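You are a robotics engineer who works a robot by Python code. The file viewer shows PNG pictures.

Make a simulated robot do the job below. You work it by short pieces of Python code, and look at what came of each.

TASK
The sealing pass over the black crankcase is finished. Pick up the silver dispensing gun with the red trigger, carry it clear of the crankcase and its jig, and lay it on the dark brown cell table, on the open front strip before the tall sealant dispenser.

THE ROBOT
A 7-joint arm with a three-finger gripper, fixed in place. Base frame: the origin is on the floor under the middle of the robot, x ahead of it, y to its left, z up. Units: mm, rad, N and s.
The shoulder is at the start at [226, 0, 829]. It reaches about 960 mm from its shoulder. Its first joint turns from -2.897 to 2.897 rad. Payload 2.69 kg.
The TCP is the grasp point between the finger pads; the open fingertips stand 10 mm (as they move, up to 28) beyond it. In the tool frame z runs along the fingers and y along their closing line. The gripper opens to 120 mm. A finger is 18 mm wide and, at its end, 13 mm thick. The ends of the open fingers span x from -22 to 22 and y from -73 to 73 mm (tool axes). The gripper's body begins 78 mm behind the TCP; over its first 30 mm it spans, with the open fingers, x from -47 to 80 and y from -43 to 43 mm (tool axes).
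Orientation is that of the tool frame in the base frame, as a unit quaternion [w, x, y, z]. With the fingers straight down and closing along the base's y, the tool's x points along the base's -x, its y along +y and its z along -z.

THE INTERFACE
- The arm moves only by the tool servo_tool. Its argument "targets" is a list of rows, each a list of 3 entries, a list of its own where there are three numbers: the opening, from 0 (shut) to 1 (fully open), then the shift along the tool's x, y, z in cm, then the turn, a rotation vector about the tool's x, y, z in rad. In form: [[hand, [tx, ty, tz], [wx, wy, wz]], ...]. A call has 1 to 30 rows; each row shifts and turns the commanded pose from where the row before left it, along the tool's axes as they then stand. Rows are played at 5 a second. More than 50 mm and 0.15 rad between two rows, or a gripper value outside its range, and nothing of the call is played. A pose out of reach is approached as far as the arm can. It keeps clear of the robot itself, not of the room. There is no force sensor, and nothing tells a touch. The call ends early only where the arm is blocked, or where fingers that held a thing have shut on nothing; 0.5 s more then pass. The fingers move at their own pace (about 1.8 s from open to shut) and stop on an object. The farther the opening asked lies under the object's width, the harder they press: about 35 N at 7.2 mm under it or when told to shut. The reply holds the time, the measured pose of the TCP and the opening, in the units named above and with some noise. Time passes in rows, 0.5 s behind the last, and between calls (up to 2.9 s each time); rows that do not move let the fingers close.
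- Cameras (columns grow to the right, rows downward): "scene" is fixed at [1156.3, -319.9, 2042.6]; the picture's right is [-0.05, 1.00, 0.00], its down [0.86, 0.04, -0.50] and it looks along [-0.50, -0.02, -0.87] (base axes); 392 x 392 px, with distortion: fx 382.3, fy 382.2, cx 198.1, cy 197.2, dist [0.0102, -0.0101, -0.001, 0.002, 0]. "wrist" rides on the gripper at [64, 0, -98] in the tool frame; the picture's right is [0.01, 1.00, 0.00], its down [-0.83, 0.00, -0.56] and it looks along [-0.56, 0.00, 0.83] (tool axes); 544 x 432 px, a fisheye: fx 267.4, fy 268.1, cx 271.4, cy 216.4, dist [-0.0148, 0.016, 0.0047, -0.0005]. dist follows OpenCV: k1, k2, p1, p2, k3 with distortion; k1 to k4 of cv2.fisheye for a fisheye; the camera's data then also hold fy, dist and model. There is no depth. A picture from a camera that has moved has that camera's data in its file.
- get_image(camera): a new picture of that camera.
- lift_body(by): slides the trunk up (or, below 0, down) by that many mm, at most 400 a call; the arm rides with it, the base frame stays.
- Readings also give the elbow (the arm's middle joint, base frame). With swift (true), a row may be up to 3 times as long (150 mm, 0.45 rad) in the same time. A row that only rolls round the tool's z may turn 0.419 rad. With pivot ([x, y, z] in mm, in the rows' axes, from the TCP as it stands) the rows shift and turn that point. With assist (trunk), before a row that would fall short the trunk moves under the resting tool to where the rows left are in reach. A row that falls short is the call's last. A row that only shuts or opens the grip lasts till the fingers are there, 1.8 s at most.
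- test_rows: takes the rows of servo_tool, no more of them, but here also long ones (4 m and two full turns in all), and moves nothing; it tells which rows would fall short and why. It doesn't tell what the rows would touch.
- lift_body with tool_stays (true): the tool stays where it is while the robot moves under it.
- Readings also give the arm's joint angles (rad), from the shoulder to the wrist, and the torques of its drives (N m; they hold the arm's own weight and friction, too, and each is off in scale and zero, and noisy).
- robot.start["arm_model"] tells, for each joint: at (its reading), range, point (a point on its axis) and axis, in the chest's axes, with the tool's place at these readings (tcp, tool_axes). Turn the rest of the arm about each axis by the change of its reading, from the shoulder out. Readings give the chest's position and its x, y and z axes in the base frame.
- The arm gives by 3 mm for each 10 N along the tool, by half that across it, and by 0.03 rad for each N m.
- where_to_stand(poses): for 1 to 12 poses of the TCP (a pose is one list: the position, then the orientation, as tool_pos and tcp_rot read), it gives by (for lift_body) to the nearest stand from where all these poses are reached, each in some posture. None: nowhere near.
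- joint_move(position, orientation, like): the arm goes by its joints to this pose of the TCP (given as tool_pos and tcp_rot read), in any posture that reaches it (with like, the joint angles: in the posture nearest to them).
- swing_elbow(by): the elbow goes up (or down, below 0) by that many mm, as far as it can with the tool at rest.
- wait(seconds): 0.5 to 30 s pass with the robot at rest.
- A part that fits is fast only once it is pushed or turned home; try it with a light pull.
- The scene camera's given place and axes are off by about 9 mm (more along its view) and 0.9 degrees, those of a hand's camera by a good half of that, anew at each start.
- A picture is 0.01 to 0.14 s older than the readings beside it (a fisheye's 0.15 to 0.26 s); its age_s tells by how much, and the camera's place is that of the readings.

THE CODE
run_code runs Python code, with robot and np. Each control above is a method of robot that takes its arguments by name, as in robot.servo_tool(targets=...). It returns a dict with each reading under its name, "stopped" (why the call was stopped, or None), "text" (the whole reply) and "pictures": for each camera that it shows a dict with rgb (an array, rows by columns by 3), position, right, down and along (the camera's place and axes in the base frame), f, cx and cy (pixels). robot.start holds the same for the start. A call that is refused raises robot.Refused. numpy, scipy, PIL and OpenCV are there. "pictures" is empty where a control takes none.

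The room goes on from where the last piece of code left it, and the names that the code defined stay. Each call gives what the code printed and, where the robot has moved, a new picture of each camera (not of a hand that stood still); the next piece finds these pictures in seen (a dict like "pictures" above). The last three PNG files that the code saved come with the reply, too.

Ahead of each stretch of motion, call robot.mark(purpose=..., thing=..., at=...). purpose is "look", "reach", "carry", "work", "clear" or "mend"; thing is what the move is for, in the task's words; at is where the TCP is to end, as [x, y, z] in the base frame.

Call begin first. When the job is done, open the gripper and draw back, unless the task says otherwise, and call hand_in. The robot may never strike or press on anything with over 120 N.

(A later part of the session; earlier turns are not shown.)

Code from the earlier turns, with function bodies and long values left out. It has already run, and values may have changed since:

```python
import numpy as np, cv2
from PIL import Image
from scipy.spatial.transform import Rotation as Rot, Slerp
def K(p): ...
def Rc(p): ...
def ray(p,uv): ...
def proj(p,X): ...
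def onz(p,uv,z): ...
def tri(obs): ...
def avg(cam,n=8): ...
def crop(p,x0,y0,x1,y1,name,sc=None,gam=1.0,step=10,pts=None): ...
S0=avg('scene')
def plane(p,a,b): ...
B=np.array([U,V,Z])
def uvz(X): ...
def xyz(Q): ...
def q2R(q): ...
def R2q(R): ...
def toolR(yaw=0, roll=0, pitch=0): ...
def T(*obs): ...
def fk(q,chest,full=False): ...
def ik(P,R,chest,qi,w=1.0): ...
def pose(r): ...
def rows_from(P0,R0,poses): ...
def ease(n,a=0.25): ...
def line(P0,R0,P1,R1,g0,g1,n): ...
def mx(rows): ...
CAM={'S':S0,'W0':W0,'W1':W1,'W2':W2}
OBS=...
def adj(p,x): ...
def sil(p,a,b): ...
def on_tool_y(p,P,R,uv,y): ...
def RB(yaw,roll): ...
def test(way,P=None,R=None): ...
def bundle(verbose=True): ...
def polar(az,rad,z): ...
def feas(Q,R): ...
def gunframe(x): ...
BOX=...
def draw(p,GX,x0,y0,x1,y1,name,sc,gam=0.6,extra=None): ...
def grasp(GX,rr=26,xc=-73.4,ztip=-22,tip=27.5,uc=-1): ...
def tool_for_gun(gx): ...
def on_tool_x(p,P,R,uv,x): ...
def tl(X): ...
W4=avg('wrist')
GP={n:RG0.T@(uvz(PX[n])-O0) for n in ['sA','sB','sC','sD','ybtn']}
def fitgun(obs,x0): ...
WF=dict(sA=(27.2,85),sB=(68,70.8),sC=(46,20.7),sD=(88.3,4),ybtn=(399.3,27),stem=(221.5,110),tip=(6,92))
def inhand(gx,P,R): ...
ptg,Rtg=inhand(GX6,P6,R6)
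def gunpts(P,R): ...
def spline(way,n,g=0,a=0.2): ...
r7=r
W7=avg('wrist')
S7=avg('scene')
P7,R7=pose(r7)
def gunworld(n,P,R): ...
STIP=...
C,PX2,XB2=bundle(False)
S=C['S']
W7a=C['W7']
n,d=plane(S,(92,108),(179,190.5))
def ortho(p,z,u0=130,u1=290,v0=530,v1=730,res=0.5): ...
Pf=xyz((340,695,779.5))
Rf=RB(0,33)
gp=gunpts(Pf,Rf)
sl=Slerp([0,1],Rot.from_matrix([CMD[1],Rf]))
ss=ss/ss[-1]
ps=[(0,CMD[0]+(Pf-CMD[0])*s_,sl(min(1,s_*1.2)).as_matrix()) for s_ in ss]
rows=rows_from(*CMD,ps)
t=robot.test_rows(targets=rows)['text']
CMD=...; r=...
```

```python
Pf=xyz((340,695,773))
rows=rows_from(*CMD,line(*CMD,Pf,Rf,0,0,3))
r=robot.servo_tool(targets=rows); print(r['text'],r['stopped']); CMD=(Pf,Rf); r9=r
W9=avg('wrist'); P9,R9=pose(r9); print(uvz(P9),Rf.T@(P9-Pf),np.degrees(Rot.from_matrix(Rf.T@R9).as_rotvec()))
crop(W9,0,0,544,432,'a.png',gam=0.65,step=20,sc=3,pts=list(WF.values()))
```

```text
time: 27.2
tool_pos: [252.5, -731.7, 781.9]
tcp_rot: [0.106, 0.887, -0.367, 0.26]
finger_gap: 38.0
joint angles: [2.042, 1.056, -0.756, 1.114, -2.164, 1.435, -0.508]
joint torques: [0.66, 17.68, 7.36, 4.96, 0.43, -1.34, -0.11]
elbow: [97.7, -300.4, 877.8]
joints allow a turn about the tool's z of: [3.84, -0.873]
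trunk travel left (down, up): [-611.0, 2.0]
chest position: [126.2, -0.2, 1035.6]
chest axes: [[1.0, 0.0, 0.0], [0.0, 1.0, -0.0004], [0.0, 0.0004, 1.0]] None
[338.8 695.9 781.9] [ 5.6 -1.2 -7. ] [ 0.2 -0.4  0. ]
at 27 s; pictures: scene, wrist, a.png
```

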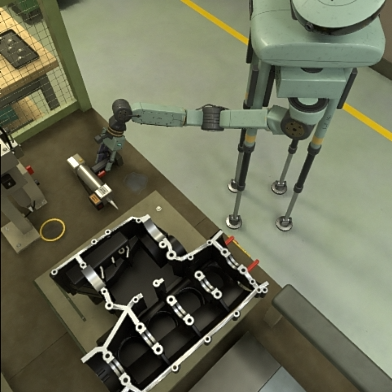

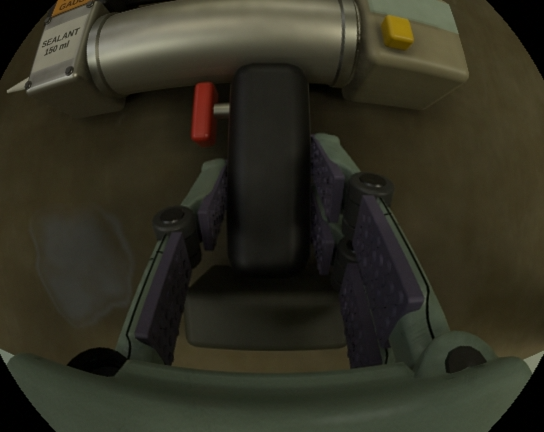

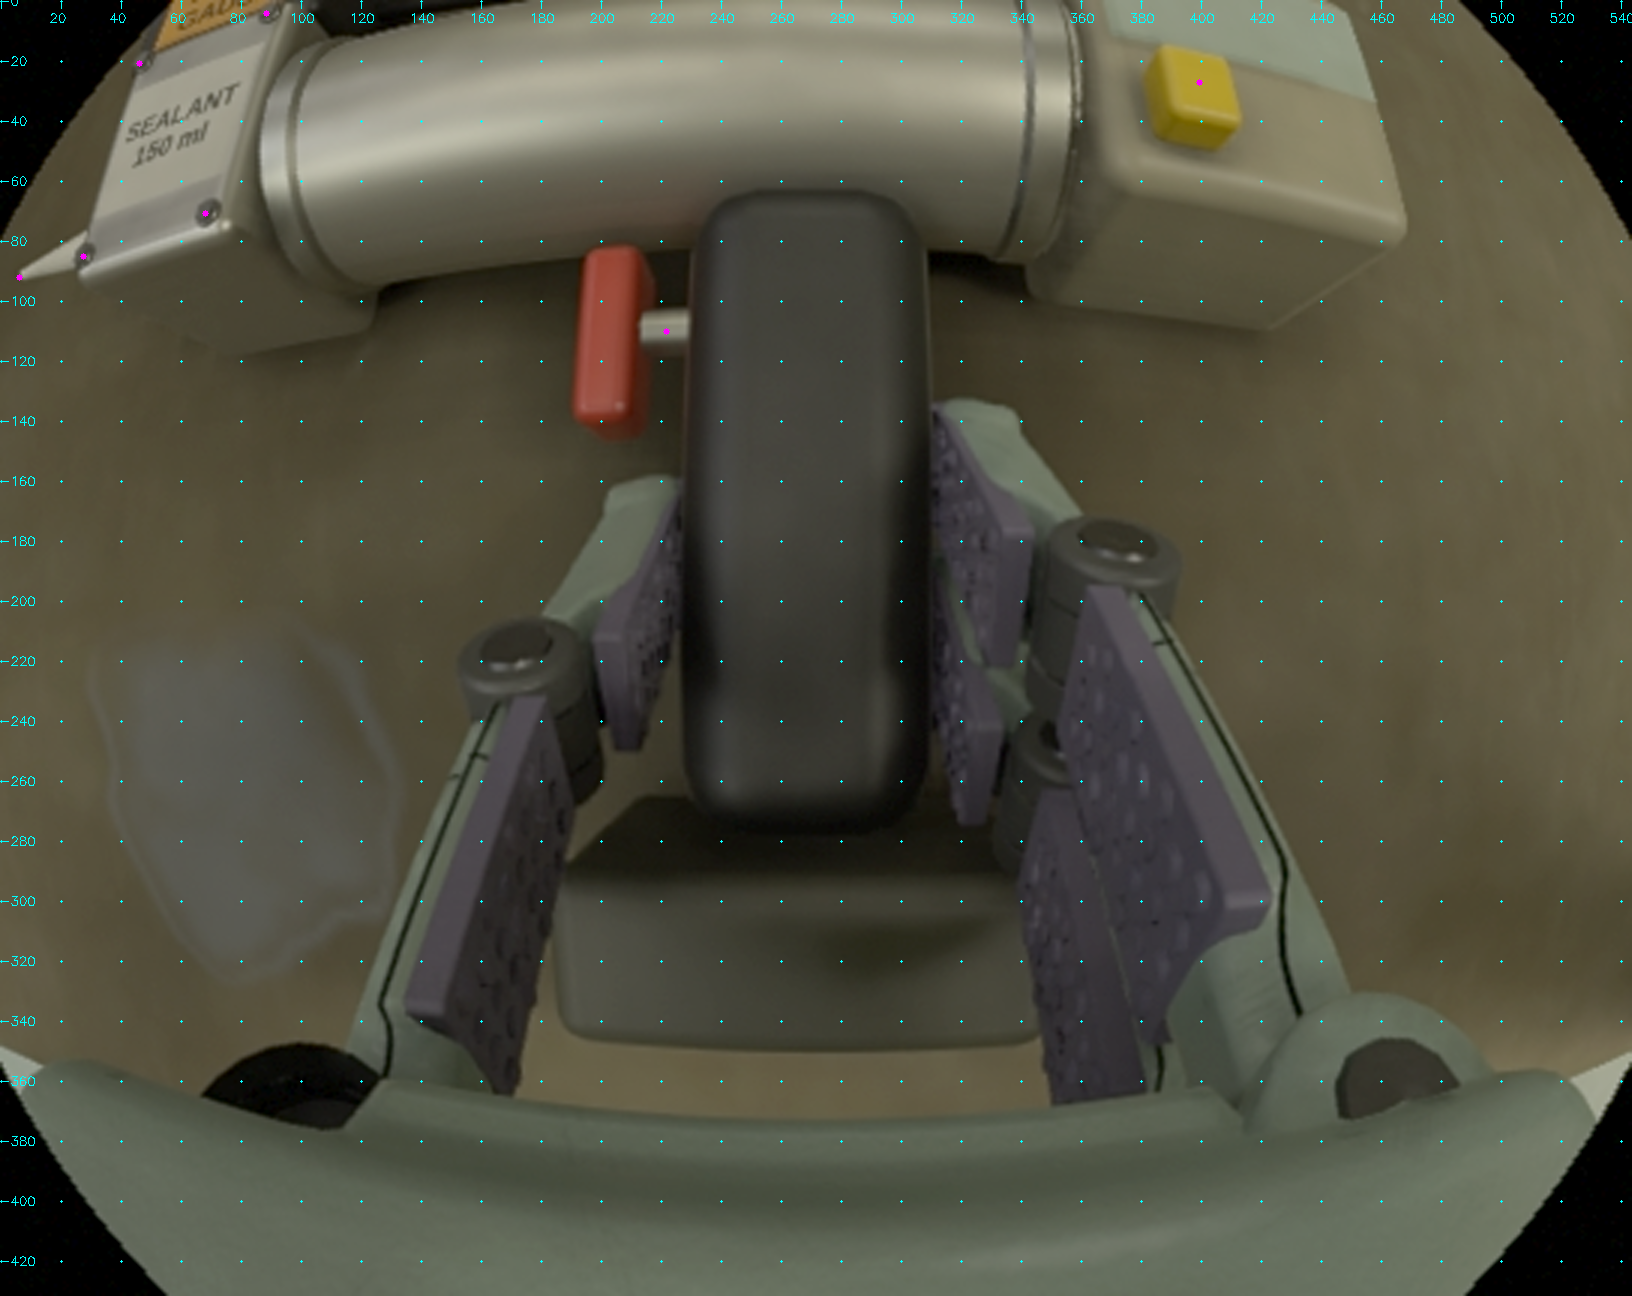

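```python
Pa=Pf+[0,0,9.5]+Rf@np.array([1.5,0,0]); Pe=Pa-Rf[:,2]*110+[0,0,35]
ps=[(0,Pf+[0,0,3],Rf),(0.6,Pf+[0,0,6.5],Rf),(0.6,Pf+[0,0,8.5]+Rf@np.array([.7,0,0]),Rf),(0.6,Pa,Rf)]
ps+=[(min(1,0.6+0.8*s_),Pa-Rf[:,2]*110*s_+np.array([0,0,35])*s_**2,Rf) for s_ in ease(9,0.4)]
rows=rows_from(*CMD,ps); t=robot.test_rows(targets=rows)['text']; print(t,mx(rows))
if t.startswith('every'):
    robot.mark(purpose="clear",thing="silver dispensing gun",at=Pe.tolist())
    r=robot.servo_tool(targets=rows); print(r['text'],r['stopped']); CMD=(ps[-1][1],Rf); r10=r
    W10=avg('wrist'); S10=avg('scene')
    O_=uvz(P9)-(B@R9@Rtg.T)@ptg; GXf=list(O_)+list(Rot.from_matrix(B@R9@Rtg.T).as_euler('yxz',degrees=True)); print(np.array(GXf))
    draw(adj(W10,XB2[6:12]),GXf,0,0,544,432,'a.png',3)
    Image.fromarray(np.hstack([S0['rgb'],S10['rgb']])).resize((1960,980),Image.LANCZOS).save('b.png')
    Image.fromarray(np.clip(np.abs(S0['rgb'].astype(int)-S10['rgb'])*3,0,255).astype(np.uint8)).resize((784,784)).save('c.png')
```

```text
every row is in reach (np.float64(23.423155279699273), np.float64(0.0))
time: 31.0
tool_pos: [210.9, -692.1, 909.5]
tcp_rot: [0.109, 0.886, -0.367, 0.262]
finger_gap: 120.1
joint angles: [2.065, 1.117, -0.541, 1.307, -2.194, 1.747, -0.45]
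joint torques: [-0.17, 20.56, 7.11, 6.84, 0.3, -1.09, -0.08]
elbow: [82.6, -303.9, 901.3]
joints allow a turn about the tool's z of: [3.665, 0.0]
trunk travel left (down, up): [-611.0, 2.0]
chest position: [126.5, -0.2, 1032.2]
chest axes: [[1.0, 0.0, 0.0], [0.0, 1.0, 0.0], [0.0, 0.0, 1.0]] None
[338.  783.1 772.   -0.1  -0.3  -0.6]
at 31 s; pictures: scene, wrist, a.png, b.png, c.png
```

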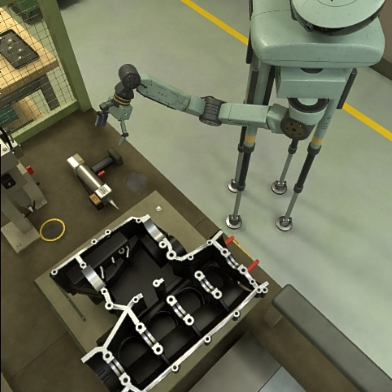

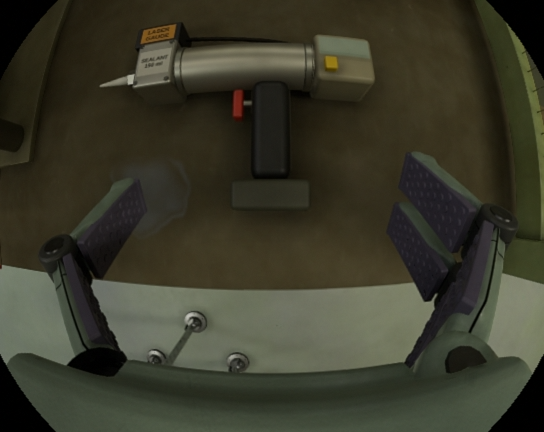

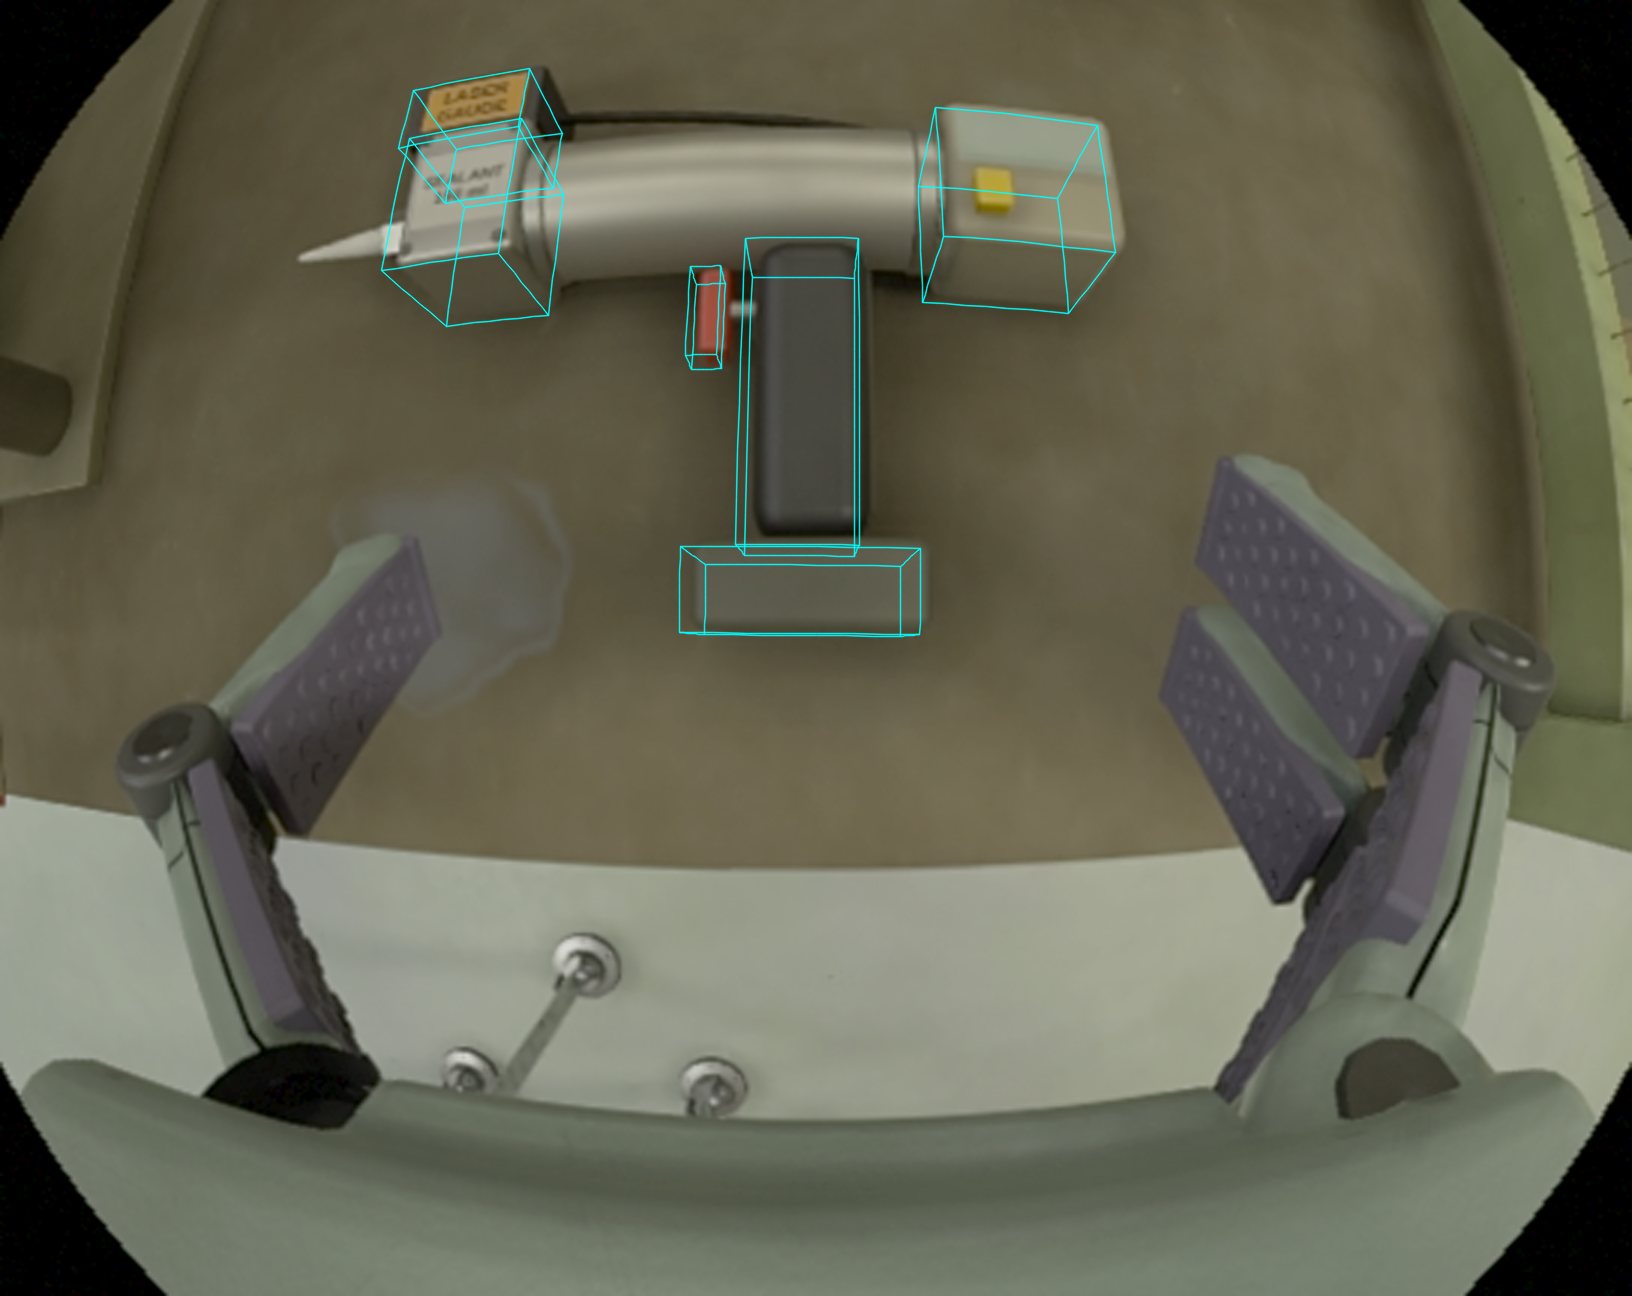

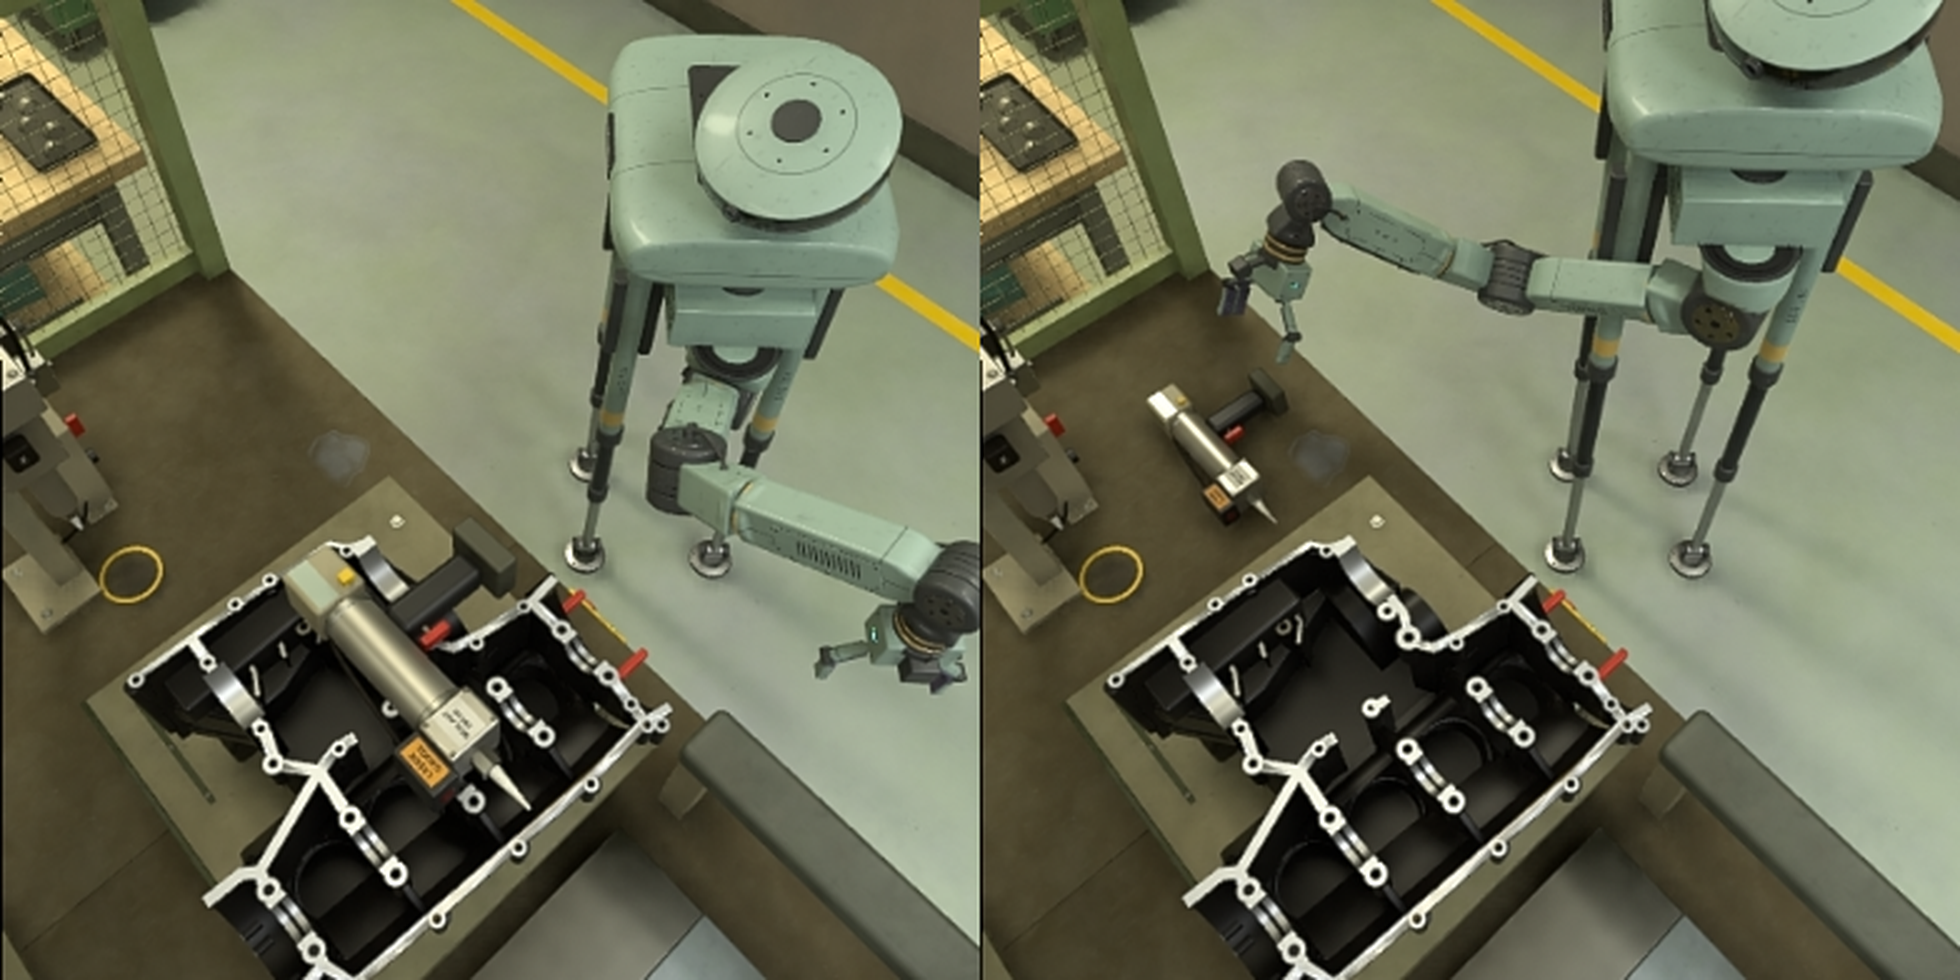

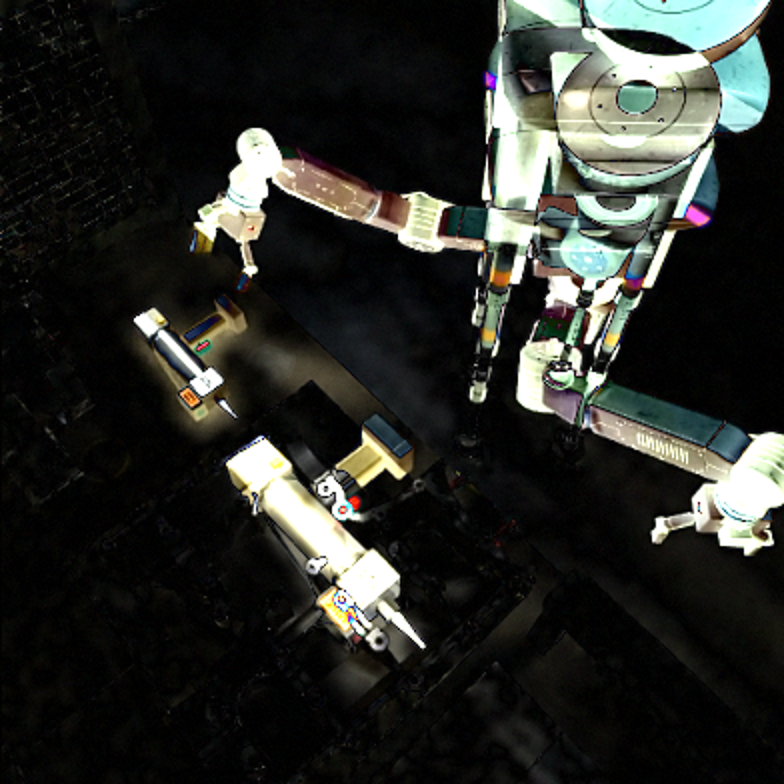

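Request:
hand_in()

```text
Handed in.
```

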